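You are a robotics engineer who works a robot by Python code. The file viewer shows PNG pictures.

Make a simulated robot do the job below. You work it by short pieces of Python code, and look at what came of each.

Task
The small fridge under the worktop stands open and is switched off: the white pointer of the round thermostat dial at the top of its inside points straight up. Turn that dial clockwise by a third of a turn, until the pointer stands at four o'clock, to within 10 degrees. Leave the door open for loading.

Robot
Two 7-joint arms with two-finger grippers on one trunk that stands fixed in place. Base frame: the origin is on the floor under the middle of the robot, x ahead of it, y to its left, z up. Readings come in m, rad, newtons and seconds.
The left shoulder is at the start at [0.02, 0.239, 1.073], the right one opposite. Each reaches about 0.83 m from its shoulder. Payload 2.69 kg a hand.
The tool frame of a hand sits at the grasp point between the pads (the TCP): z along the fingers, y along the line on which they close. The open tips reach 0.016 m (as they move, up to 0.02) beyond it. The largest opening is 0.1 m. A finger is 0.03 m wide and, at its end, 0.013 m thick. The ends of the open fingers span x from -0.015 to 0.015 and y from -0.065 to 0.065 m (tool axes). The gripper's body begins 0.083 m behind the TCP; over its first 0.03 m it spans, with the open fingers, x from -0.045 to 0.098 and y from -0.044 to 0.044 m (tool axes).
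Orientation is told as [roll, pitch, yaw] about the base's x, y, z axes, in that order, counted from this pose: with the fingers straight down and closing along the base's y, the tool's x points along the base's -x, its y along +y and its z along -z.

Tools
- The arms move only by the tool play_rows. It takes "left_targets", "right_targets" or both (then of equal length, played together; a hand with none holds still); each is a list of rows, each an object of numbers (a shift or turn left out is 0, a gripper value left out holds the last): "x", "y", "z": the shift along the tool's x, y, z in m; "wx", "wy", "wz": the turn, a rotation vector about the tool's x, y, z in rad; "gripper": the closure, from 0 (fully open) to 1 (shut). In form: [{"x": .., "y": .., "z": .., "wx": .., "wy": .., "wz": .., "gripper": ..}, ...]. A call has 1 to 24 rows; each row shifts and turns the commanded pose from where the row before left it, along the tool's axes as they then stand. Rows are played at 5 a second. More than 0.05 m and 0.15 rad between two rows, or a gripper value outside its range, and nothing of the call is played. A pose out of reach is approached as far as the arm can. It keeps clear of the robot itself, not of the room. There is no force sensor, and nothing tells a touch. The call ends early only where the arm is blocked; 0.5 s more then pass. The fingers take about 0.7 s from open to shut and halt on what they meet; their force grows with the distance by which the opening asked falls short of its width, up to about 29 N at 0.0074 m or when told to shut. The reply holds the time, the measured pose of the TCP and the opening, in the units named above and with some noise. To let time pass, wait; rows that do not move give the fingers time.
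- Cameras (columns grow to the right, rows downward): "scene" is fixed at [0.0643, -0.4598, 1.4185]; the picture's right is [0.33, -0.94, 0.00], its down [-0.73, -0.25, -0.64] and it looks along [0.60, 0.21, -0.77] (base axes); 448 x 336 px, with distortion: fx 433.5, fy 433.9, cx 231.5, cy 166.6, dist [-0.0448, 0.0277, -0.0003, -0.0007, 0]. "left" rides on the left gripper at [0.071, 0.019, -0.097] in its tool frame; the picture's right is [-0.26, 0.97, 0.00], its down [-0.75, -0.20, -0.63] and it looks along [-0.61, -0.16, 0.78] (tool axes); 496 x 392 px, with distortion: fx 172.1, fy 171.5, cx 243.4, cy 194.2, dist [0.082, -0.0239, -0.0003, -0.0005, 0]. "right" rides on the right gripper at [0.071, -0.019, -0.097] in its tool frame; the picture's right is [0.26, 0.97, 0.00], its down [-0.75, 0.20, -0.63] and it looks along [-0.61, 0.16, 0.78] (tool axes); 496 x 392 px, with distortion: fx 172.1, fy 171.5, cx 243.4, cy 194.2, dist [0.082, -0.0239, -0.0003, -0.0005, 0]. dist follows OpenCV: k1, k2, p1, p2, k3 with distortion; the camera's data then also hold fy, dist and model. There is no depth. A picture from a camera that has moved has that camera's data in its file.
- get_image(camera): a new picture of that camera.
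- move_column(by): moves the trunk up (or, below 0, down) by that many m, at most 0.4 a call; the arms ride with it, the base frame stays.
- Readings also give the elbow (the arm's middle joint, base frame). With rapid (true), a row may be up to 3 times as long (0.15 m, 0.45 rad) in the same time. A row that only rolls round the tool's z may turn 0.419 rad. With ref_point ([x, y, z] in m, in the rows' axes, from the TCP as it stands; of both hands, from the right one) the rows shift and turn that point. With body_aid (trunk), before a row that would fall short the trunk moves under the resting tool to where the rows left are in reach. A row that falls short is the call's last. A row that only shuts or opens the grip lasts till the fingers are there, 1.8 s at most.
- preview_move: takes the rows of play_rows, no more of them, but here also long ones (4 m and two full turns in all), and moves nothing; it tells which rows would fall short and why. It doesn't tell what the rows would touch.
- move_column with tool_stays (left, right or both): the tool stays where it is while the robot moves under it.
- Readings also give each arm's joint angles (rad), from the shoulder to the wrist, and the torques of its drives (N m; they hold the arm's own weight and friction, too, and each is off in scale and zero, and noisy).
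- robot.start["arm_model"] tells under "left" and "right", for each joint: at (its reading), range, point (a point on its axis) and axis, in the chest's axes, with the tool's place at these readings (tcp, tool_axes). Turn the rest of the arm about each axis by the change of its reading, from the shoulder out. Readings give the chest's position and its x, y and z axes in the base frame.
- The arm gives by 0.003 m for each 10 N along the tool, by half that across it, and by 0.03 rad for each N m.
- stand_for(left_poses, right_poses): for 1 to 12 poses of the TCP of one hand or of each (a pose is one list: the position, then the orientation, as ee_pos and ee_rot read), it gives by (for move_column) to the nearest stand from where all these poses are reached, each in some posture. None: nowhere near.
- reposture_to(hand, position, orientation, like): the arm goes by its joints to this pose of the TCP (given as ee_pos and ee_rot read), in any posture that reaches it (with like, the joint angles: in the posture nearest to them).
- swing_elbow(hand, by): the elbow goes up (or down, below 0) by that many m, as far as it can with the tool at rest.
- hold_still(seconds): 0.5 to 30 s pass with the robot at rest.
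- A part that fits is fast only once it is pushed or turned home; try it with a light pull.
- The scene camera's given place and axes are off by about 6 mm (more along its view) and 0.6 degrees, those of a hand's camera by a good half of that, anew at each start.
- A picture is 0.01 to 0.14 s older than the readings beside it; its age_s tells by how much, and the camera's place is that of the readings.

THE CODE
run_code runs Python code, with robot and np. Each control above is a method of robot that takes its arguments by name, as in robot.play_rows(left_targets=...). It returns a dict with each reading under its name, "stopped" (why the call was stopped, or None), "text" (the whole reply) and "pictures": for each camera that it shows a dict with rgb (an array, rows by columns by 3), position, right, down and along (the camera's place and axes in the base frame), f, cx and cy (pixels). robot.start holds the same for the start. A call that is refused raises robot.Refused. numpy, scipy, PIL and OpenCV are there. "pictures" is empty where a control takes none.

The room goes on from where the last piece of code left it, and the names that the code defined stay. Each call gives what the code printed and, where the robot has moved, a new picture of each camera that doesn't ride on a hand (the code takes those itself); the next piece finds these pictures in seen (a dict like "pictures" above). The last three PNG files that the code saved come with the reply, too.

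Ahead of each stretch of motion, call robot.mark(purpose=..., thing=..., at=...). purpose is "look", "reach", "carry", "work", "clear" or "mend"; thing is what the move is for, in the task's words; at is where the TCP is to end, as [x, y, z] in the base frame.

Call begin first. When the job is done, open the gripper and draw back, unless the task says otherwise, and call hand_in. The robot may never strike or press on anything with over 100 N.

Request:
begin()

```text
The code runs in /workdir/runs/start0.
time: 0.0
left_ee_pos: [0.4312, -0.0209, 0.9678]
left_ee_rot: [0.0, 0.001, 0.0]
left_grip_width: 0.1
left_joint angles: [2.04, 0.15, 1.319, 1.567, 2.025, 1.412, -1.817]
left_joint torques: [13.65, 1.68, 8.31, -2.07, -0.23, -0.04, -0.15]
left_elbow: [0.3106, 0.2592, 1.2151]
right_ee_pos: [0.3798, -0.4746, 0.9861]
right_ee_rot: [0.002, 0.001, 0.0]
right_grip_width: 0.1001
right_joint angles: [2.826, 0.297, -0.518, 1.801, -0.096, -0.908, -0.525]
right_joint torques: [10.18, -7.2, 0.18, -5.49, -0.01, 0.14, -0.06]
right_elbow: [0.142, -0.3485, 1.3574]
trunk travel left (down, up): [-0.3, 0.39]
chest position: [0.0186, -0.0006, 1.0736]
chest axes: [[0.9999, 0.0001, -0.0173], [-0.0001, 1.0, 0.0001], [0.0173, -0.0001, 0.9999]]
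at 0 s; pictures: scene
```

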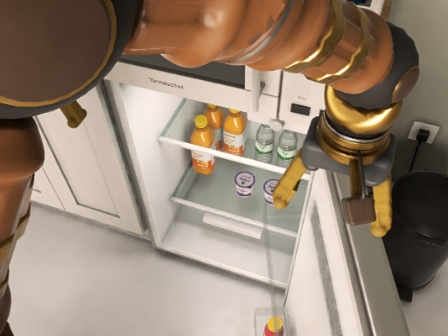

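```python
from PIL import Image
import cv2, json
print(robot.start.keys())
print(robot.start['arm_model'])
def shot(cam, name=None, s=2):
    r = robot.get_image(camera=cam)
    p = r['pictures'][cam]
    im = Image.fromarray(p['rgb']).resize((p['rgb'].shape[1]*s, p['rgb'].shape[0]*s), Image.LANCZOS)
    im.save((name or cam)+'.png')
    print({k:v for k,v in p.items() if k!='rgb'})
    return p
ps=shot('scene',s=3);pl=shot('left');pr=shot('right')
```

```text
dict_keys(['stopped', 'text', 'time', 'left_ee_pos', 'left_ee_rot', 'left_grip_width', 'left_joint angles', 'left_joint torques', 'left_elbow', 'right_ee_pos', 'right_ee_rot', 'right_grip_width', 'right_joint angles', 'right_joint torques', 'right_elbow', 'trunk travel left (down, up)', 'chest position', 'chest axes', 'pictures', 'arm_model'])
{'left': {'at': [2.04081, 0.14992, 1.31999, 1.56713, 2.02476, 1.41267, -1.81759], 'range': [[-1.15192, 2.96706], [-0.40143, 2.56563], [-2.56563, 2.56563], [0.03491, 2.51327], [-2.86234, 2.86234], [-2.00713, 2.00713], [-3.00197, 3.00197]], 'point': [[0.0014, 0.1699, 0.0004], [0.0014, 0.2389, 0.0004], [0.086, 0.2533, 0.0452], [0.2904, 0.2587, 0.1452], [0.3397, 0.1721, 0.1446], [0.3897, -0.0217, 0.1143], [0.3916, -0.0216, 0.0594]], 'axis': [[0.0, -1.0, 0.0001], [-0.4682, 0.0001, 0.8836], [-0.8737, -0.1494, -0.4629], [0.4208, 0.2453, -0.8734], [-0.2471, 0.9573, 0.1498], [0.969, 0.2449, 0.0335], [-0.0343, -0.0007, 0.9994]], 'slides': [False, False, False, False, False, False, False], 'tcp': [0.3968, -0.0215, -0.0906], 'tool_axes': [[-0.9994, -0.0007, -0.0343], [-0.0007, 1.0, 0.0007], [0.0343, 0.0007, -0.9994]]}, 'right': {'at': [2.82534, 0.29601, -0.51784, 1.80188, -0.09582, -0.90792, -0.52569], 'range': [[-1.15192, 2.96706], [-0.40143, 2.56563], [-2.56563, 2.56563], [0.03491, 2.51327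], [-2.86234, 2.86234], [-2.00713, 2.00713], [-3.00197, 3.00197]], 'point': [[0.0014, -0.1697, 0.0005], [0.0014, -0.2387, 0.0005], [0.0287, -0.2669, 0.0889], [0.1156, -0.3467, 0.2835], [0.1959, -0.3959, 0.2507], [0.3381, -0.4756, 0.1308], [0.34, -0.4755, 0.0758]], 'axis': [[0.0, -1.0, 0.0001], [0.9556, 0.0, -0.2946], [0.2818, -0.2916, 0.9141], [0.5477, 0.8311, 0.0963], [0.7024, -0.3941, -0.5927], [-0.5016, -0.8649, -0.0193], [0.0342, 0.0025, -0.9994]], 'slides': [False, False, False, False, False, False, False], 'tcp': [0.3451, -0.4751, -0.0741], 'tool_axes': [[-0.9994, 0.0002, -0.0342], [0.0001, 1.0, 0.0025], [0.0342, 0.0025, -0.9994]]}}
{'position': array([ 0.0643, -0.4598,  1.4185]), 'right': array([ 0.3275, -0.9448,  0.    ]), 'down': array([-0.7267, -0.2519, -0.6391]), 'along': array([ 0.6039,  0.2093, -0.7691]), 'f': 433.5, 'cx': 231.5, 'cy': 166.6, 'fy': 433.9, 'dist': array([-0.0448,  0.0277, -0.0003, -0.0007,  0.    ]), 'model': 'radial', 'age_s': 0.1}
{'position': array([ 0.3596, -0.0026,  1.065 ]), 'right': array([2.572e-01, 9.664e-01, 5.000e-04]), 'down': array([ 0.7512, -0.2002,  0.629 ]), 'along': array([ 0.6079, -0.1615, -0.7774]), 'f': 172.1, 'cx': 243.4, 'cy': 194.2, 'fy': 171.5, 'dist': array([ 0.082 , -0.0239, -0.0003, -0.0005,  0.    ]), 'model': 'radial', 'age_s': 0.047}
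{'position': array([ 0.309 , -0.4958,  1.0835]), 'right': array([-0.257 ,  0.9664,  0.0046]), 'down': array([0.7513, 0.1968, 0.6299]), 'along': array([ 0.6079,  0.1653, -0.7766]), 'f': 172.1, 'cx': 243.4, 'cy': 194.2, 'fy': 171.5, 'dist': array([ 0.082 , -0.0239, -0.0003, -0.0005,  0.    ]), 'model': 'radial', 'age_s': 0.032}
at 0 s; pictures: scene.png, left.png, right.png
```

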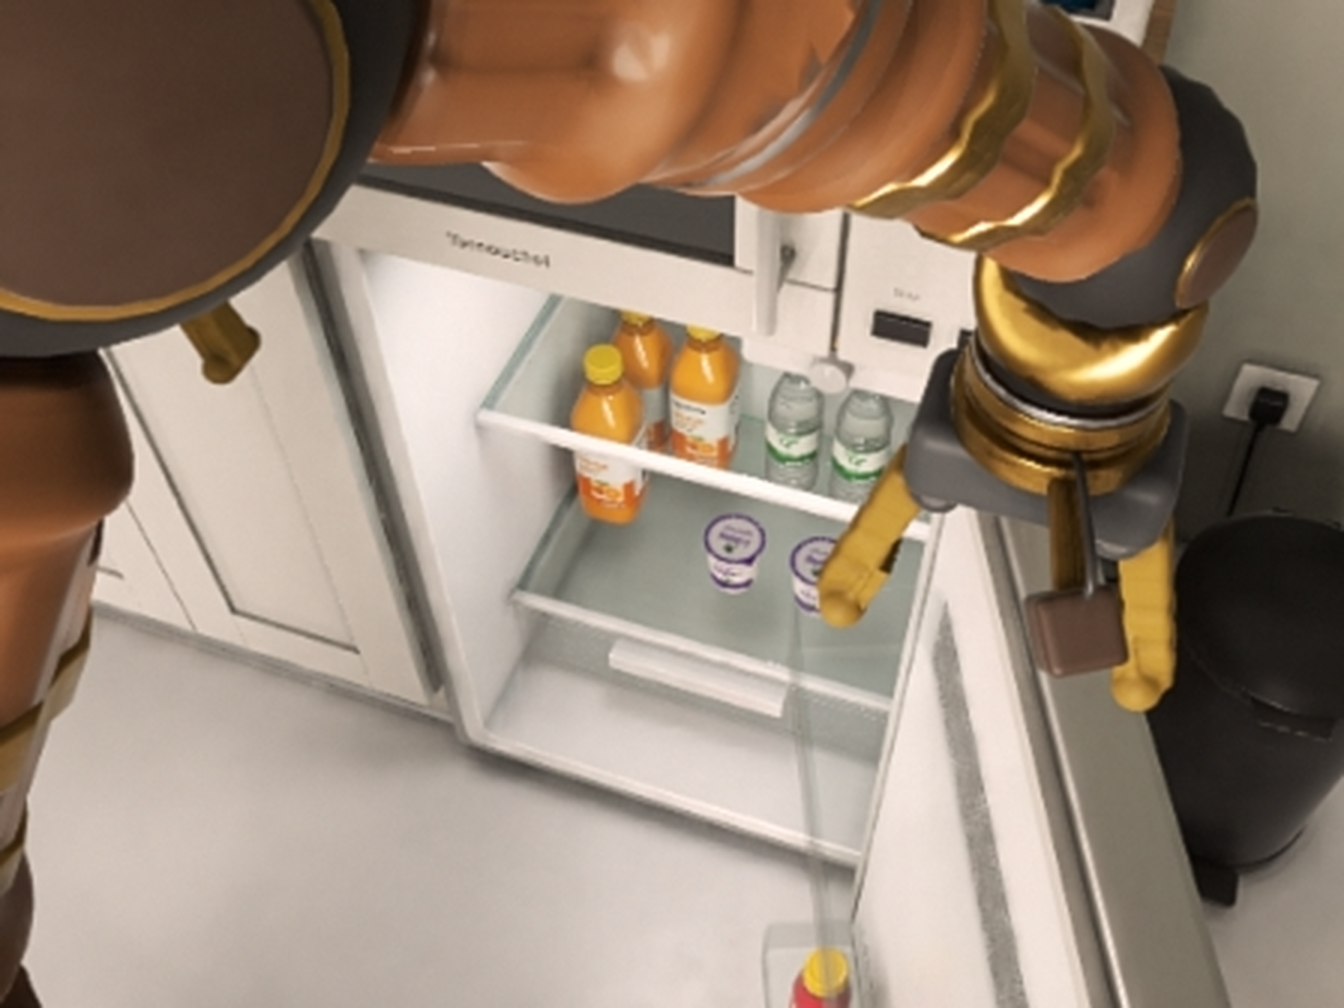

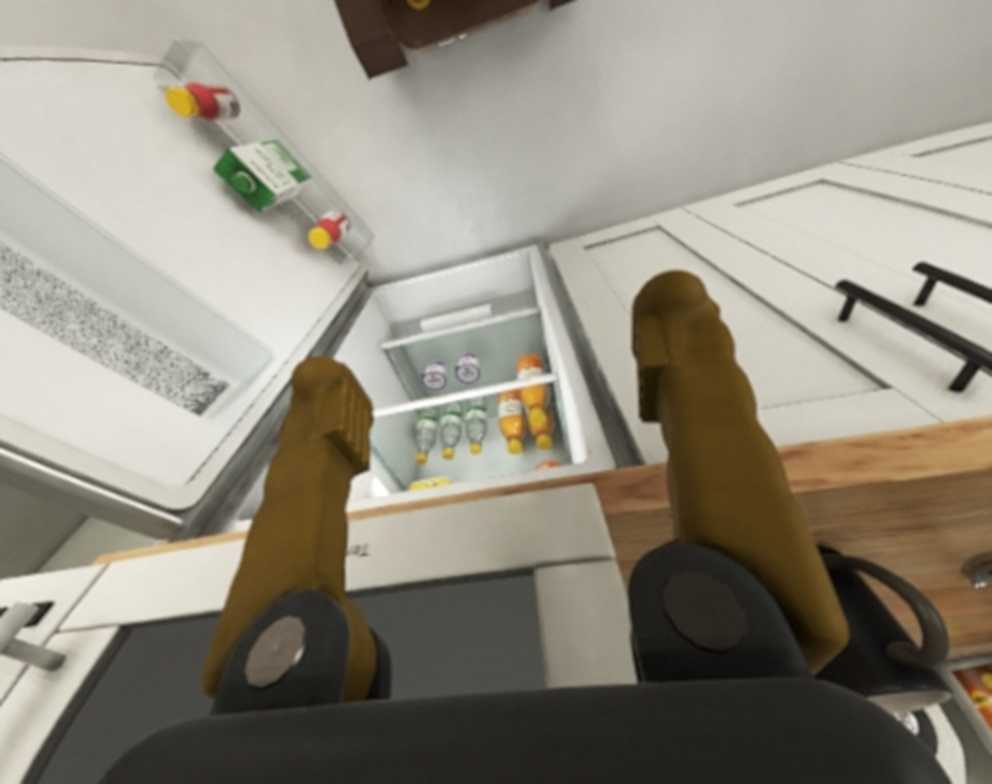

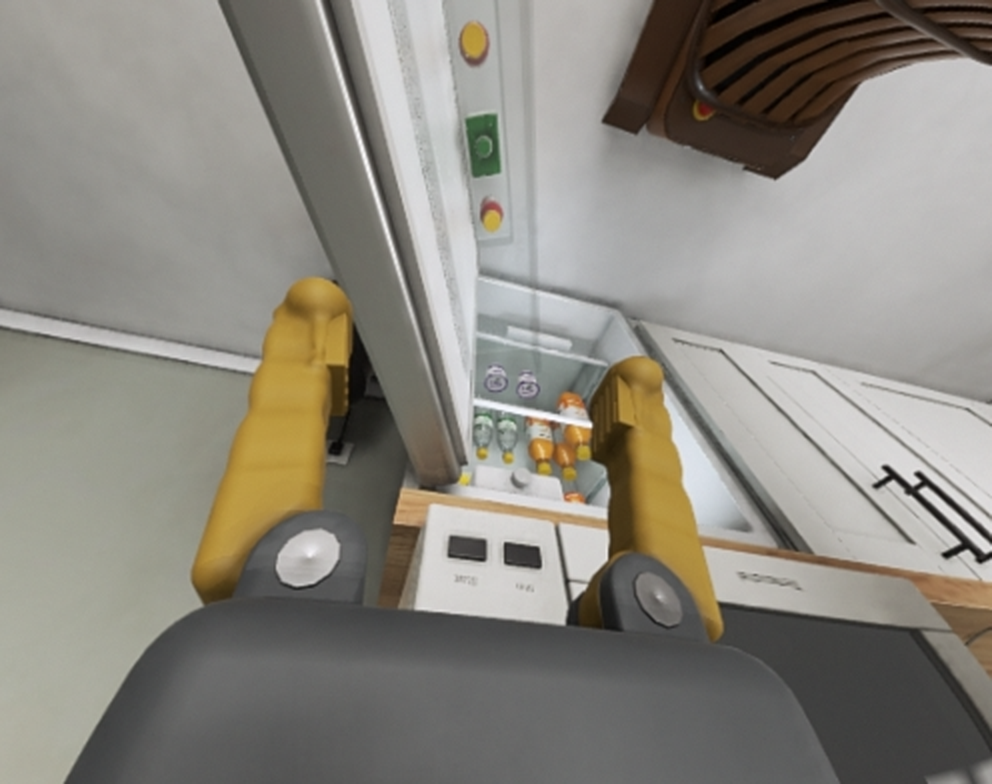

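```python
def crop(p, box, s, name):
    x0,y0,x1,y1=box
    im=Image.fromarray(p['rgb']).crop(box).resize(((x1-x0)*s,(y1-y0)*s),Image.BICUBIC); im.save(name+'.png')
def ray(p,u,v):
    K=np.array([[p['f'],0,p['cx']],[0,p['fy'],p['cy']],[0,0,1]])
    n=cv2.undistortPointsIter(np.array([[[u,v]]],float),K,np.array(p['dist']),None,None,(3,100,1e-9))[0,0]
    d=n[0]*np.array(p['right'])+n[1]*np.array(p['down'])+np.array(p['along'])
    return np.array(p['position']),d/np.linalg.norm(d)
def tri(*obs):
    A=np.zeros((3,3));b=np.zeros(3);rs=[ray(*o) for o in obs]
    for o,d in rs:
        M=np.eye(3)-np.outer(d,d);A+=M;b+=M@o
    X=np.linalg.solve(A,b)
    return X.round(4),[round(float(np.linalg.norm(np.cross(X-o,d))),4) for o,d in rs]
def proj(p,X):
    K=np.array([[p['f'],0,p['cx']],[0,p['fy'],p['cy']],[0,0,1]])
    X=np.atleast_2d(X)-np.array(p['position'])
    c=np.stack([X@p['right'],X@p['down'],X@p['along']],1)
    return cv2.projectPoints(c,np.zeros(3),np.zeros(3),K,np.array(p['dist']))[0][:,0]
def onplane(p,u,v,ax,val):
    o,d=ray(p,u,v);return (o+d*(val-o[ax])/d[ax]).round(4)
crop(ps,(230,90,330,180),10,'a');crop(pr,(210,195,310,285),10,'b');crop(pl,(100,170,330,300),5,'c')
print(tri((ps,276.3,124.5),(pr,260,239)))
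```

```text
(array([ 0.7239, -0.3322,  0.7585]), [0.0014, 0.0014])
at 0 s; pictures: a.png, b.png, c.png
```

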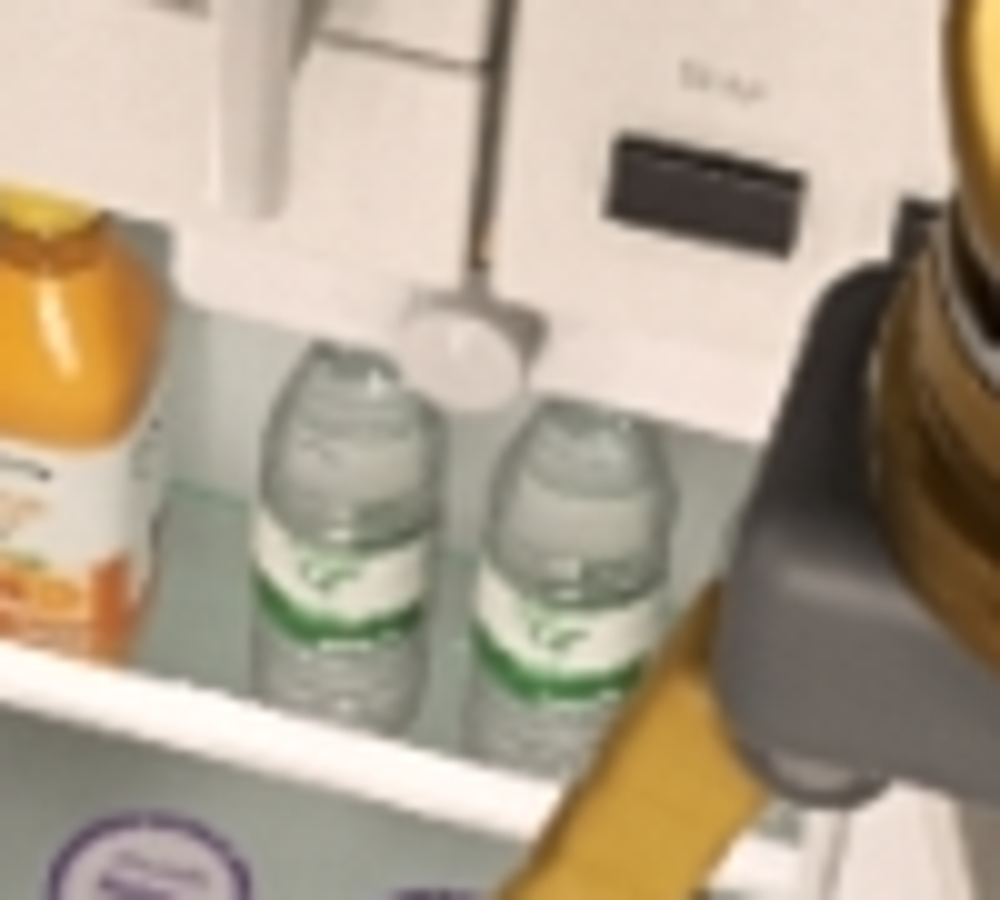

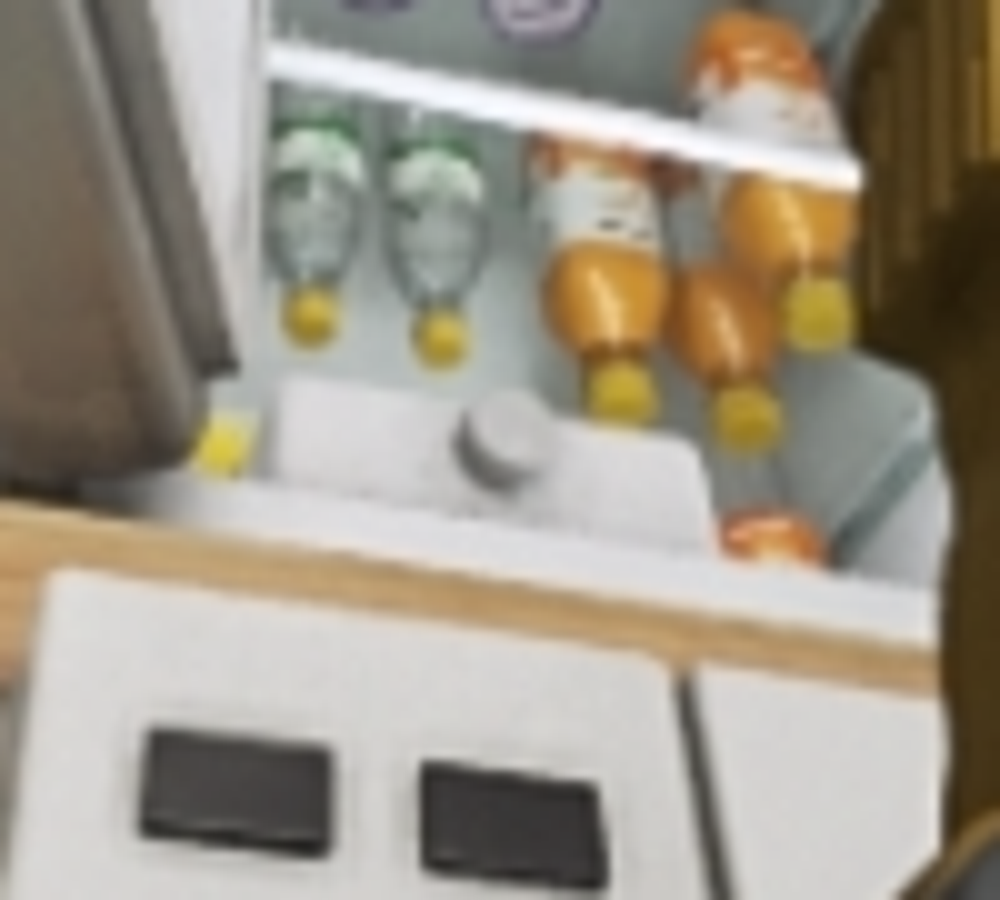

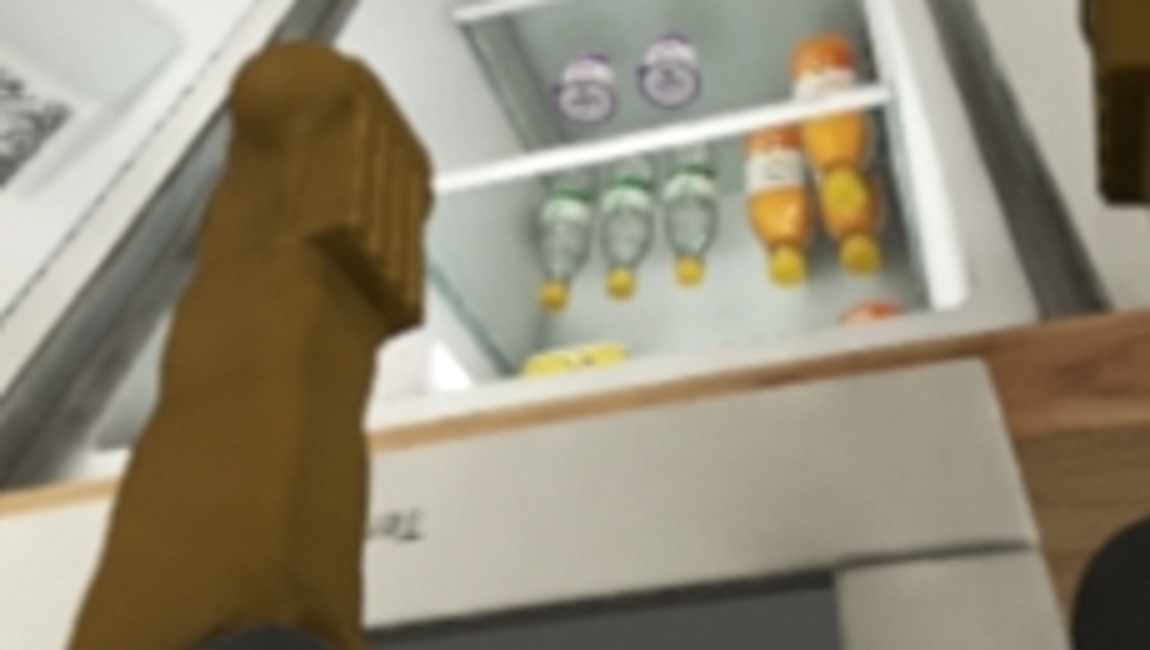

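```python
print('dial',tri((ps,275.8,125.5),(pr,260.7,238)))
print('juice cap front',tri((ps,200.5,120.5),(pr,291.5,226.3),(pl,268.8,207.7)))
print('shelf left front',tri((ps,160,138),(pl,277,188.7)))
print('shelf2 left front',tri((ps,171.5,199),(pl,269,156)))
print('yog',tri((ps,244.3,179),(pl,233.3,185),(pr,263.7,194)))
print('fridge bottom left',tri((ps,156,247),(pl,269.5,122.5),(pr,308,152.5)))
print('microwave left bottom',onplane(pl,296,241.5,2,0.9))
for z in (0.85,0.9):
  print(z,'worktop edge',[onplane(pl,u,v,2,z) for u,v in[(50,278.5),(175,256),(320,231.5),(495,208)]],[onplane(pr,u,v,2,z) for u,v in[(200,244.5),(300,259),(495,291)]])
print('floor line',[onplane(pl,u,v,2,0) for u,v in[(186,143),(269,122.5),(495,61)]])
for c,p in(('scene',ps),('left',pl),('right',pr)):
    pass
crop(pr,(100,0,330,270),4,'a');crop(pl,(0,0,230,300),4,'b')
```

```text
dial (array([ 0.7201, -0.3316,  0.7581]), [0.0021, 0.0021])
juice cap front (array([ 0.9784, -0.0334,  0.4338]), [0.0073, 0.0023, 0.0055])
shelf left front (array([0.8128, 0.0207, 0.5017]), [0.0042, 0.0042])
shelf2 left front (array([0.8169, 0.0214, 0.1954]), [0.0021, 0.0021])
yog (array([ 0.9084, -0.2069,  0.278 ]), [0.0118, 0.0106, 0.0012])
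fridge bottom left (array([0.7061, 0.061 , 0.0066]), [0.0118, 0.004, 0.0095])
microwave left bottom [0.602 0.018 0.9  ]
0.85 worktop edge [array([ 0.6607, -0.5624,  0.85  ]), array([ 0.6588, -0.238 ,  0.85  ]), array([0.6543, 0.0705, 0.85  ]), array([0.6596, 0.3356, 0.85  ])] [array([ 0.6581, -0.5031,  0.85  ]), array([ 0.6557, -0.2582,  0.85  ]), array([0.6593, 0.3614, 0.85  ])]
0.9 worktop edge [array([ 0.5907, -0.4322,  0.9   ]), array([ 0.5892, -0.1833,  0.9   ]), array([0.5858, 0.0535, 0.9   ]), array([0.5898, 0.2569, 0.9   ])] [array([ 0.5834, -0.5015,  0.9   ]), array([ 0.5815, -0.3091,  0.9   ]), array([0.5843, 0.1778, 0.9   ])]
floor line [array([ 0.6945, -0.4673,  0.    ]), array([0.7051, 0.0618, 0.    ]), array([0.7141, 1.136 , 0.    ])]
at 0 s; pictures: a.png, b.png
```

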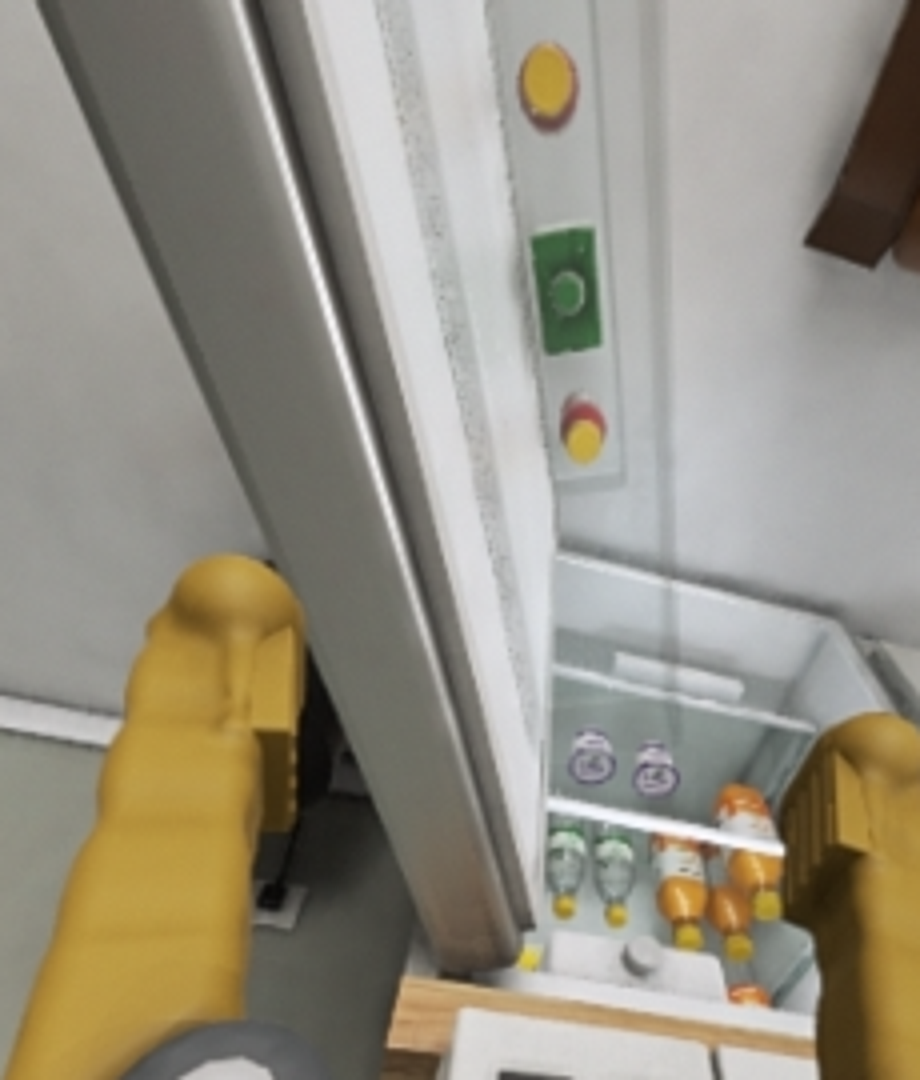

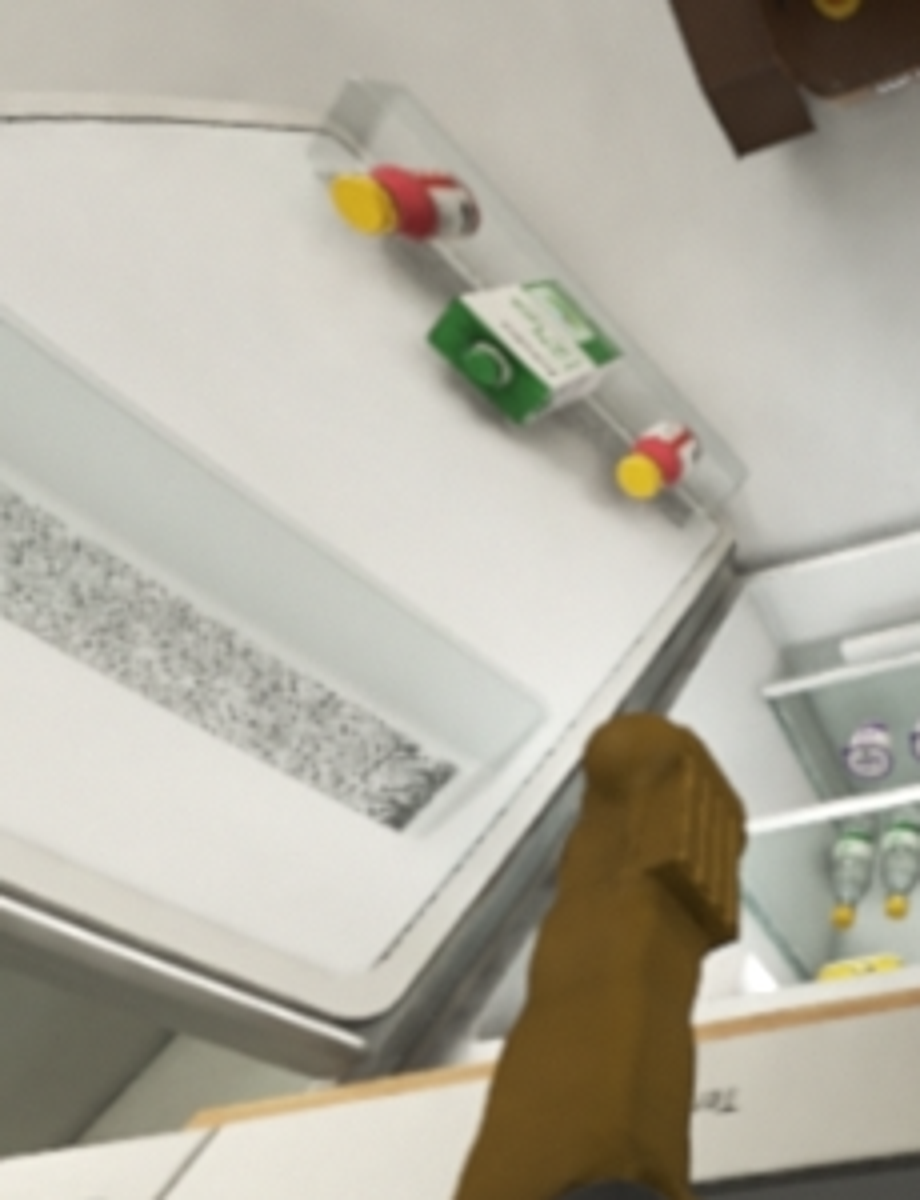

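```python
from scipy.spatial.transform import Rotation as Rot
R0=np.diag([-1.,1,-1])
def R_of(rpy): return Rot.from_euler('xyz',rpy).as_matrix()@R0
def rpy_of(R): return Rot.from_matrix(R@R0.T).as_euler('xyz')
def Rdial(deg,pitch=0):  # fingers along +x, camera below at deg=0, deg clockwise
    return Rot.from_euler('y',pitch,degrees=True).as_matrix()@Rot.from_euler('x',deg,degrees=True).as_matrix()@Rot.from_euler('y',-90,degrees=True).as_matrix()@R0
print('door top hinge',tri((pr,230,238),(pl,91,263)))
print('seal top hinge',tri((pr,233.5,232),(pl,94,254)))
print('rack corner',tri((pr,269.5,184),(pl,136,179)))
print('ketchup',tri((pr,237,20.5),(pl,90,51)),tri((pr,246,110.5),(pl,159.5,119)))
for z in(0.62,0.66,0.7):print(z,[onplane(pr,u,v,2,z) for u,v in[(264,0),(266,100),(269.5,184)]],[onplane(pl,u,v,2,z) for u,v in[(0,79),(136,179)]],[onplane(ps,u,v,2,z) for u,v in[(266,208),(275,310)]])
print('door top',[onplane(pr,u,v,2,0.82) for u,v in[(163,0),(200,130),(229,232)]])
for a,b in((-60,60),(-45,75),(-30,90)):
    poses=[[x,-0.332,0.758]+list(rpy_of(Rdial(d))) for x,d in((0.6,a),(0.735,a),(0.735,(a+b)/2),(0.735,b),(0.6,b))]
    print(robot.stand_for(right_poses=poses)['text'])
```

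```text
door top hinge (array([ 0.6397, -0.4395,  0.8384]), [0.0034, 0.0034])
seal top hinge (array([ 0.6297, -0.4336,  0.825 ]), [0.0013, 0.0013])
rack corner (array([ 0.5532, -0.348 ,  0.6804]), [0.0134, 0.0134])
ketchup (array([ 0.2397, -0.5299,  0.2407]), [0.006, 0.006]) (array([ 0.4966, -0.4281,  0.2333]), [0.0045, 0.0045])
0.62 [array([ 0.2381, -0.475 ,  0.62  ]), array([ 0.3804, -0.4193,  0.62  ]), array([ 0.6079, -0.3249,  0.62  ])] [array([ 0.2819, -0.5013,  0.62  ]), array([ 0.5667, -0.3935,  0.62  ])] [array([ 0.6035, -0.354 ,  0.62  ]), array([ 0.3861, -0.4352,  0.62  ])]
0.66 [array([ 0.2443, -0.4768,  0.66  ]), array([ 0.3742, -0.4259,  0.66  ]), array([ 0.5821, -0.3396,  0.66  ])] [array([ 0.2889, -0.4564,  0.66  ]), array([ 0.5481, -0.3583,  0.66  ])] [array([ 0.5765, -0.3593,  0.66  ]), array([ 0.3699, -0.4365,  0.66  ])]
0.7 [array([ 0.2504, -0.4786,  0.7   ]), array([ 0.368 , -0.4325,  0.7   ]), array([ 0.5563, -0.3544,  0.7   ])] [array([ 0.2959, -0.4116,  0.7   ]), array([ 0.5295, -0.3232,  0.7   ])] [array([ 0.5495, -0.3646,  0.7   ]), array([ 0.3538, -0.4377,  0.7   ])]
door top [array([ 0.2951, -0.5806,  0.82  ]), array([ 0.412 , -0.5342,  0.82  ]), array([ 0.6366, -0.443 ,  0.82  ])]
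solution.py:74: UserWarning: Gimbal lock detected. Setting third angle to zero since it is not possible to uniquely determine all angles.
by: -0.3
by: -0.3
by: -0.3
at 0 s; pictures: scene
```

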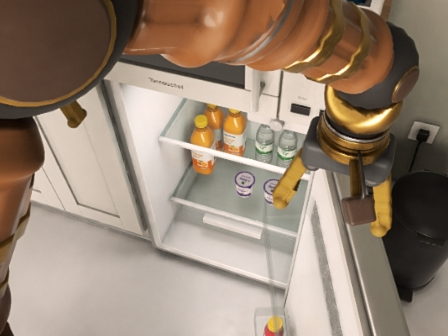

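```python
def avg(cam,n=8):
    ims=[robot.get_image(camera=cam)['pictures'][cam] for i in range(n)]
    p=dict(ims[-1]);p['rgb']=np.mean([q['rgb'].astype(float) for q in ims],0).round().astype(np.uint8)
    for k in('position','right','down','along'):p[k]=np.mean([q[k] for q in ims],0)
    return p
def cropc(p, box, s, name,lo=None,hi=None):
    x0,y0,x1,y1=box
    a=p['rgb'][y0:y1,x0:x1].astype(float)
    lo=np.percentile(a,15) if lo is None else lo; hi=np.percentile(a,99.5) if hi is None else hi
    a=np.clip((a-lo)/(hi-lo)*255,0,255).astype(np.uint8)
    Image.fromarray(a).resize(((x1-x0)*s,(y1-y0)*s),Image.BICUBIC).save(name+'.png')
pl=avg('left');pr=avg('right');ps=avg('scene')
cropc(pl,(0,70,170,270),6,'a',160,235);cropc(pr,(190,90,310,250),7,'b',130,235);cropc(ps,(230,150,370,336),6,'c',130,245)
```

```text
at 0 s; pictures: a.png, b.png, c.png
```

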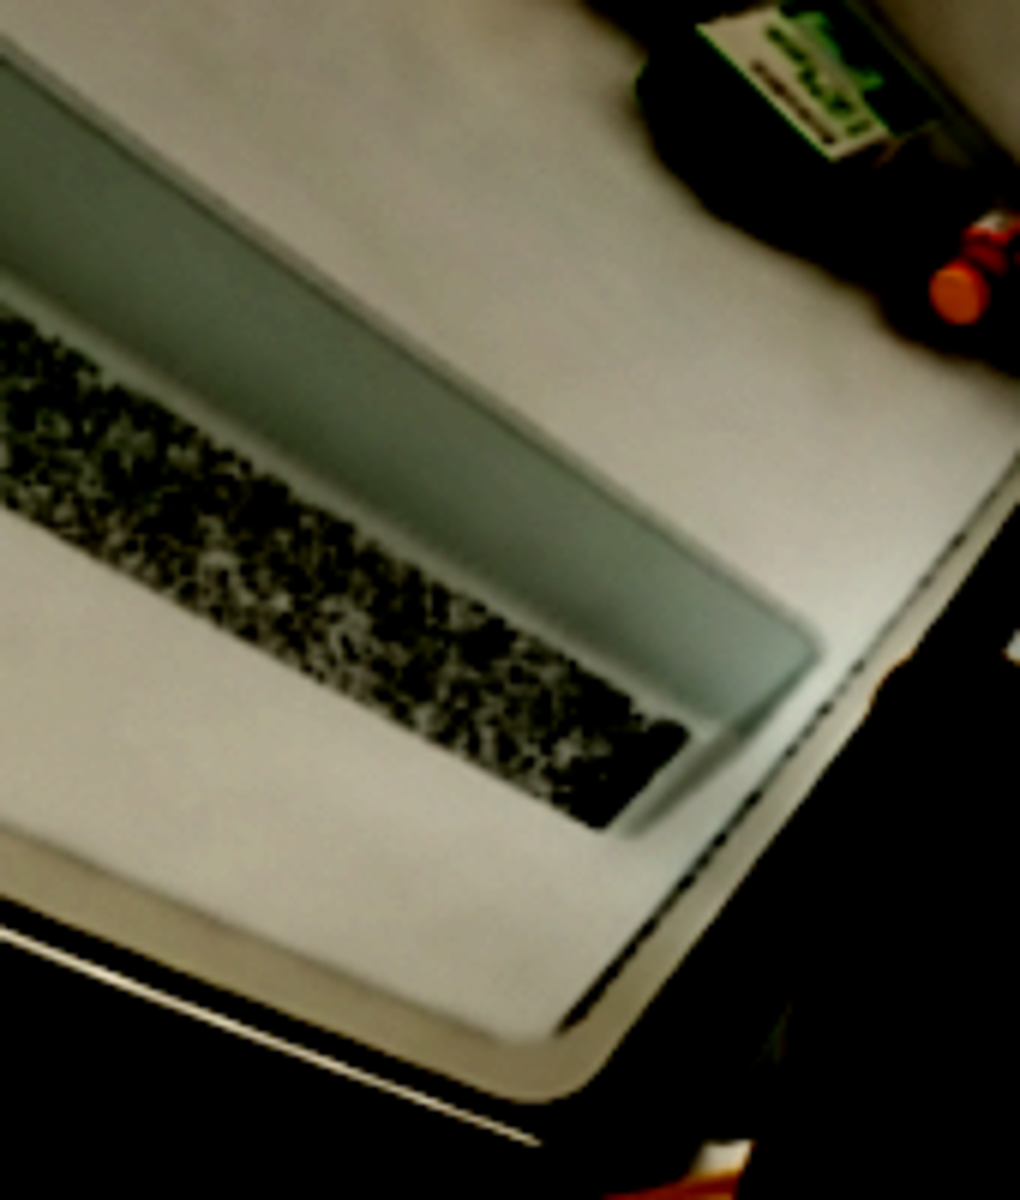

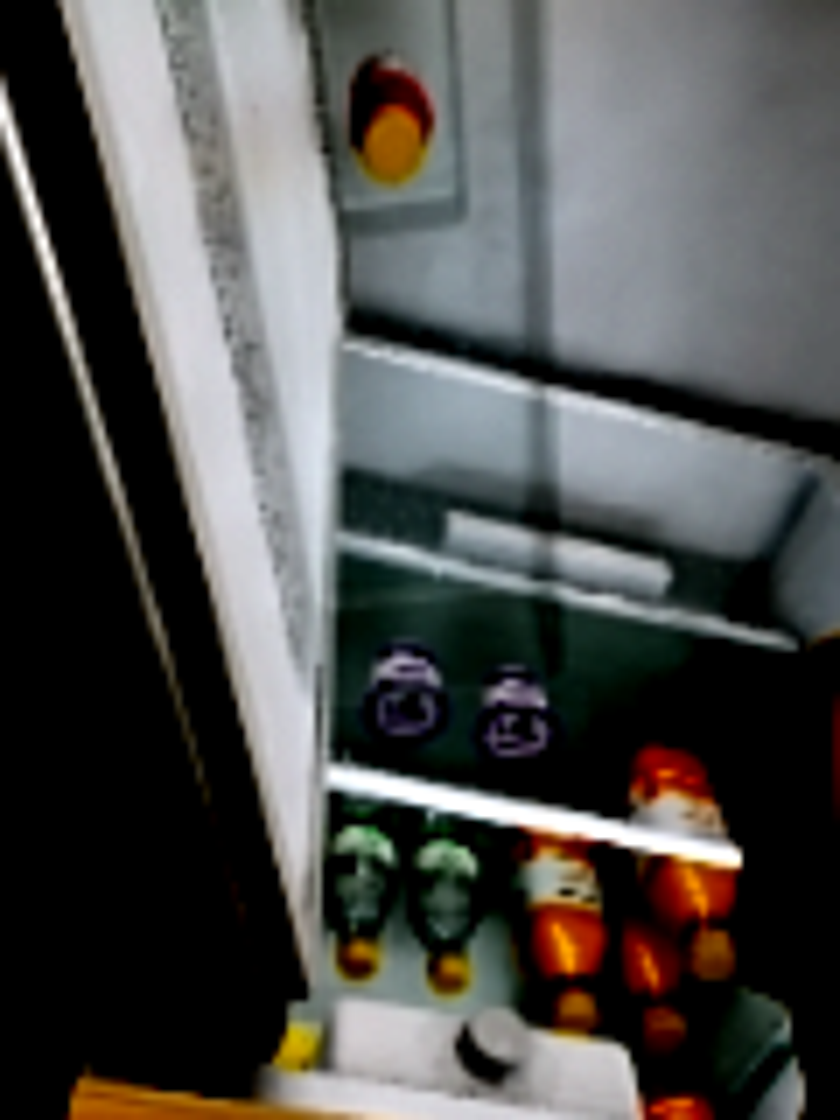

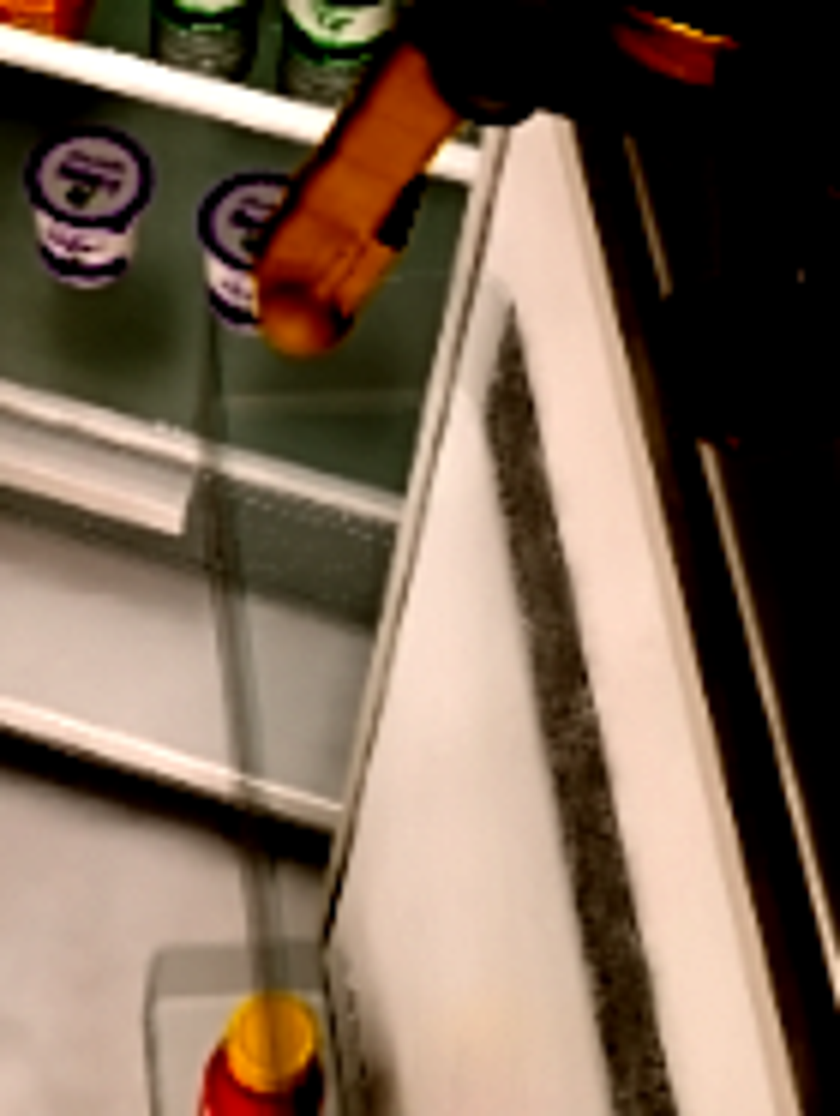

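```python
print('back top',tri((pl,100,207.5),(ps,314.5,200.5)),tri((pl,100,207.5),(pr,233.5,188)))
print('back bot',tri((pl,114.5,192),(ps,310.5,217)))
print('outer bot',tri((pl,136.5,178),(ps,262,217.5)),tri((pl,136.5,178),(pr,266,171.5)))
print('outer top',tri((pr,269,186.5),(ps,265.3,202)))
for z in (0.64,0.66,0.68,0.7):print(z,onplane(pr,269,186.5,2,z),onplane(ps,265.3,202,2,z))
print('housing corners',[onplane(pr,u,v,0,0.74) for u,v in[(238,232.3),(279.5,238.3),(237,242),(281,249.5)]],onplane(ps,247,119.5,0,0.74))
print('housing corner tri',tri((pr,279.5,238.3),(ps,247,119.5)))
print('fridge top opening edge',[onplane(pr,u,v,0,0.69) for u,v in[(237,242),(281,249.5),(372,262)]],[onplane(pl,u,v,0,0.69) for u,v in[(193,246.5),(288,231.5)]])
print(tri((pr,376,263),(pl,293,230)))
print('worktop lower edge',[onplane(pr,u,v,0,0.655) for u,v in[(200,244.5),(300,259)]], 'upper',[onplane(pr,u,v,0,0.655) for u,v in[(200,249),(300,263.5)]])
crop(pr,(180,215,420,310),5,'a');crop(pl,(110,200,350,295),5,'b')
```

```text
back top (array([ 0.5799, -0.4525,  0.7202]), [0.0034, 0.0034]) (array([ 0.5769, -0.4493,  0.7214]), [0.0015, 0.0015])
back bot (array([ 0.5808, -0.4525,  0.6563]), [0.0056, 0.0056])
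outer bot (array([ 0.5489, -0.3577,  0.6586]), [0.0025, 0.0025]) (array([ 0.5487, -0.362 ,  0.6515]), [0.0007, 0.0007])
outer top (array([ 0.5464, -0.3626,  0.7257]), [0.001, 0.001])
0.64 [ 0.6047 -0.3304  0.64  ] [ 0.6047 -0.3508  0.64  ]
0.66 [ 0.5913 -0.3378  0.66  ] [ 0.5908 -0.3536  0.66  ]
0.68 [ 0.578  -0.3453  0.68  ] [ 0.577  -0.3564  0.68  ]
0.7 [ 0.5647 -0.3527  0.7   ] [ 0.5631 -0.3592  0.7   ]
housing corners [array([ 0.74  , -0.3973,  0.7323]), array([ 0.74  , -0.2551,  0.7282]), array([ 0.74  , -0.3997,  0.7691]), array([ 0.74  , -0.258 ,  0.7707])] [ 0.74   -0.2625  0.7378]
housing corner tri (array([ 0.7349, -0.2613,  0.7374]), [0.0043, 0.0043])
fridge top opening edge [array([ 0.69  , -0.4108,  0.8055]), array([ 0.69  , -0.2856,  0.807 ]), array([0.69  , 0.0057, 0.7962])] [array([ 0.69  , -0.2204,  0.8091]), array([0.69  , 0.0147, 0.8114])]
(array([0.6996, 0.0274, 0.796 ]), [0.0048, 0.0048])
worktop lower edge [array([ 0.655 , -0.503 ,  0.8521]), array([ 0.655 , -0.2587,  0.8505])] upper [array([ 0.655 , -0.5008,  0.8631]), array([ 0.655 , -0.2623,  0.8626])]
at 0 s; pictures: a.png, b.png
```

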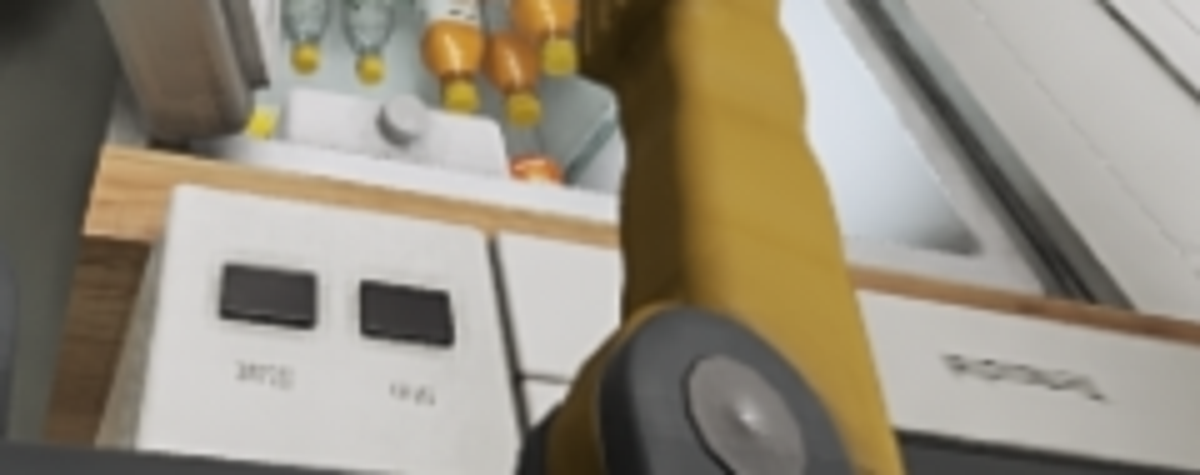

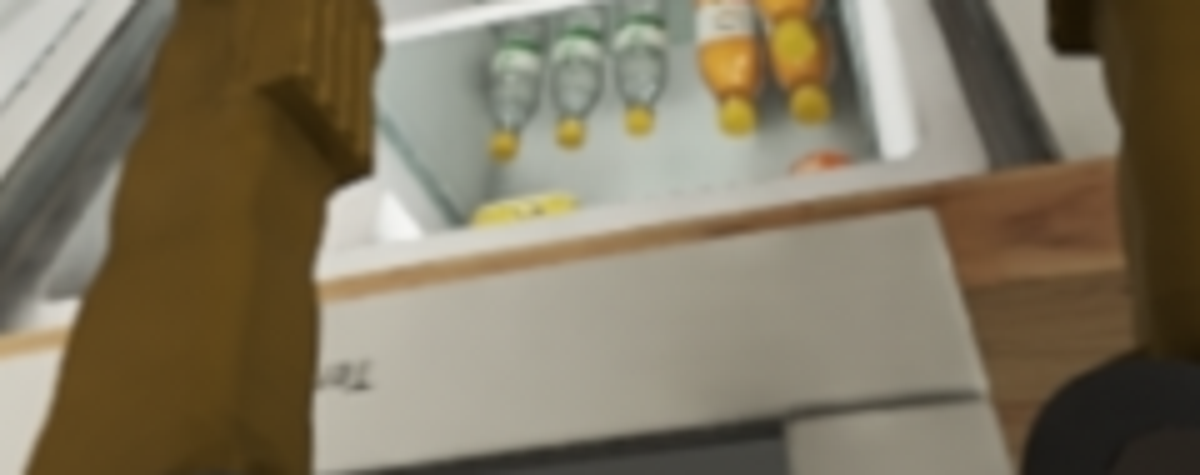

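```python
AM=robot.start['arm_model']
def fk(q,hand='right',cp=None,ca=None):
    m=AM[hand];T=np.eye(4);pts=[];axs=[]
    for i in range(7):
        p=np.array(m['point'][i]);a=np.array(m['axis'][i]);a=a/np.linalg.norm(a)
        pts.append(T[:3,:3]@p+T[:3,3]);axs.append(T[:3,:3]@a)
        R=Rot.from_rotvec(a*(q[i]-m['at'][i])).as_matrix();A=np.eye(4);A[:3,:3]=R;A[:3,3]=p-R@p;T=T@A
    tcp=T[:3,:3]@np.array(m['tcp'])+T[:3,3];Rt=T[:3,:3]@np.array(m['tool_axes']).T
    cp=np.array(robot.start['chest position'] if cp is None else cp);ca=np.array(robot.start['chest axes'] if ca is None else ca).T
    return ca@tcp+cp,ca@Rt,np.array(pts)@ca.T+cp,np.array(axs)@ca.T
st=robot.start
print(fk(st['right_joint angles']))
print(fk(st['left_joint angles'],'left')[:2])
P=np.array(st['right_ee_pos']);R=R_of(st['right_ee_rot'])
S=5
im=np.array(Image.fromarray(ps['rgb'][0:250,220:448]).resize((228*S,250*S),Image.BICUBIC))
def dr(pts,col):
    uv=(proj(ps,pts)+0.5-[220,0])*S
    cv2.polylines(im,[uv.astype(np.int32)],True,col,1)
t=np.linspace(0,2*np.pi,40)
for d,r,col in((0.13,0.035,(0,255,0)),(0.15,0.035,(0,255,255)),(0.17,0.035,(255,0,255)),(0.205,0.04,(255,0,0))):
    dr(P+(np.c_[r*np.cos(t),r*np.sin(t),-d+0*t])@R.T,col)
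dr(P+np.array([[-.045,-.044,-.083],[.098,-.044,-.083],[.098,.044,-.083],[-.045,.044,-.083]])@R.T,(255,255,0))
_,_,pts,axs=fk(st['right_joint angles'])
dr(np.array([pts[5]-axs[5]*0.05,pts[5]+axs[5]*0.05]),(0,0,255));dr(np.array([pts[5],pts[3]]),(0,0,255))
Image.fromarray(im).save('a.png')
```

```text
(array([ 0.36259889, -0.47595018,  0.99371326]), array([[-0.99986996,  0.00115023,  0.01811202],
       [ 0.00121947,  0.99999816,  0.00292151],
       [-0.01810896,  0.0029364 , -0.99986948]]), array([[ 0.02002548, -0.17029991,  1.07405876],
       [ 0.02003238, -0.23929991,  1.07405186],
       [ 0.04879509, -0.2675976 ,  1.16196032],
       [ 0.13890638, -0.34762173,  1.3550134 ],
       [ 0.21865565, -0.39683868,  1.3209096 ],
       [ 0.35889728, -0.47653662,  1.19870933],
       [ 0.3599119 , -0.47641343,  1.14368319]]), array([[ 1.01729999e-04, -1.00000000e+00, -9.99999995e-09],
       [ 9.50631746e-01,  1.25041891e-04, -3.10481212e-01],
       [ 2.96922095e-01, -2.92607098e-01,  9.09016158e-01],
       [ 5.49557589e-01,  8.30827985e-01,  8.79786736e-02],
       [ 6.92728269e-01, -3.94094810e-01, -6.04070240e-01],
       [-5.02140588e-01, -8.64721896e-01, -1.15928212e-02],
       [ 1.81122368e-02,  2.92154146e-03, -9.99881358e-01]]))
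(array([ 0.41386118, -0.02191251,  0.97556489]), array([[-9.99907973e-01, -2.03189214e-03,  1.60150367e-02],
       [-2.04008515e-03,  9.99998051e-01,  8.89980645e-04],
       [-1.60163233e-02,  8.79506269e-04, -9.99909685e-01]]))
at 0 s; pictures: a.png
```

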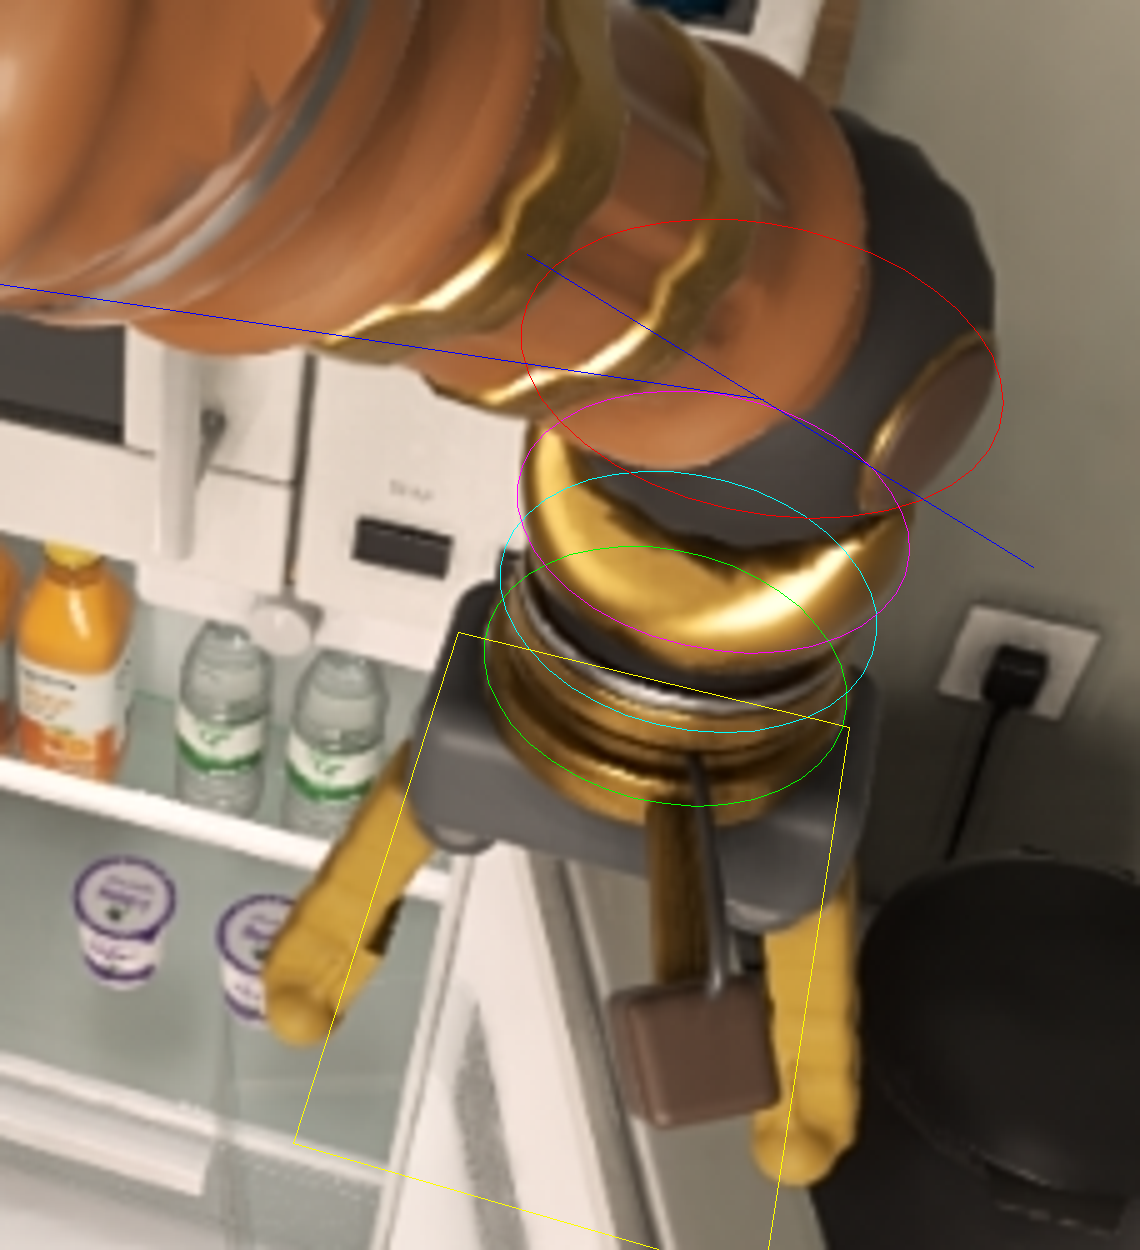

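```python
import warnings;warnings.filterwarnings('ignore')
def Rh(roll,yaw=0,pitch=0):
    return Rot.from_euler('z',yaw,degrees=True).as_matrix()@Rdial(roll,pitch)
for x in(0.56,0.66,0.72):
  for d in(30,90,150):
    print(x,d,robot.stand_for(right_poses=[[x,-0.33,0.758]+list(rpy_of(Rh(d,-3,3)))])['text'])
from scipy.spatial.transform import Slerp
def rows_from(poses,P0,R0_,grips=None):
    rows=[];P,R=np.array(P0),R0_
    for i,(p,r) in enumerate(poses):
        d=R.T@(np.array(p)-P);w=Rot.from_matrix(R.T@r).as_rotvec()
        row=dict(x=d[0],y=d[1],z=d[2],wx=w[0],wy=w[1],wz=w[2])
        if grips is not None and grips[i] is not None: row['gripper']=grips[i]
        rows.append({k:float(v) for k,v in row.items()});P,R=np.array(p),r
    return rows
def prof(n,ramp=3):
    v=np.array([min(1,(i+1)/(ramp+0.5),(n-i)/(ramp+0.5)) for i in range(n)]);return np.cumsum(v)/v.sum()
def seg(P0,Ra,P1,Rb,n,ramp=3,via=None):
    s=prof(n,ramp);sl=Slerp([0,1],Rot.from_matrix([Ra,Rb]));P0=np.array(P0);P1=np.array(P1)
    via=(P0+P1)/2 if via is None else np.array(via)
    return [((1-t)**2*P0+2*t*(1-t)*via+t*t*P1,sl(min(t,1)).as_matrix()) for t in s]
P0=np.array(st['right_ee_pos']);Rs=R_of(st['right_ee_rot'])
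A=np.array([0.57,-0.29,0.94]);RA=Rh(30,-3,3)
rows=rows_from(seg(P0,Rs,A,RA,15),P0,Rs)
print(robot.preview_move(right_targets=rows)['text'])
rows2=rows_from(seg(P0,Rs,A,RA,12)+[([0.57,-0.29,0.76],RA),([0.68,-0.33,0.758],RA),([0.72,-0.33,0.758],RA),([0.72,-0.33,0.758],Rh(90,-3,3)),([0.72,-0.33,0.758],Rh(150,-3,3))],P0,Rs)
print(robot.preview_move(right_targets=rows2)['text'])
```

```text
0.56 30 by: 0.0
0.56 90 by: 0.0
0.56 150 by: 0.0
0.66 30 by: -0.1
0.66 90 by: -0.1
0.66 150 by: -0.1
0.72 30 by: -0.3
0.72 90 by: -0.3
0.72 150 by: -0.3
every row is in reach
every row is in reach
at 0 s; pictures: scene
```

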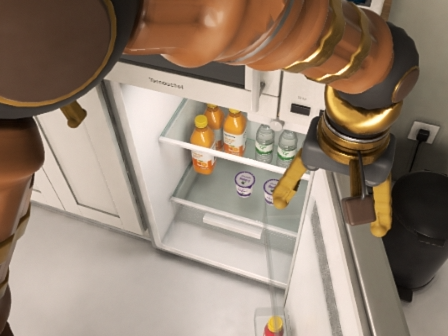

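```python
def show(r):
    print('stopped',r['stopped'])
    for k in('time','right_ee_pos','right_ee_rot','right_grip_width','right_joint angles','right_joint torques','right_elbow','chest position','left_ee_pos'):print(k,r.get(k))
robot.mark(purpose='reach',thing='thermostat dial',at=[0.57,-0.29,0.76])
poses=seg(P0,Rs,A,RA,15)
g=[0.5*min(1,(i+1)/10) for i in range(15)]
r=robot.play_rows(right_targets=rows_from(poses,P0,Rs,g));show(r)
prA=avg('right',4);crop(prA,(0,0,496,392),2,'a')
```

```text
stopped stopped in row 15 (right hand): the arm was blocked; the commanded pose is now the measured one
time 4.0
right_ee_pos [0.5397, -0.3067, 0.9445]
right_ee_rot [1.369, -1.028, -1.438]
right_grip_width 0.0443
right_joint angles [2.22, 0.88, 0.356, 2.25, -0.295, 1.244, -0.248]
right_joint torques [11.73, -3.65, 4.1, -2.08, 0.0, 0.98, -0.1]
right_elbow [0.2064, -0.479, 1.1804]
chest position [0.0178, -0.0002, 1.0732]
left_ee_pos [0.4296, -0.0198, 0.968]
at 4 s; pictures: scene, a.png
```

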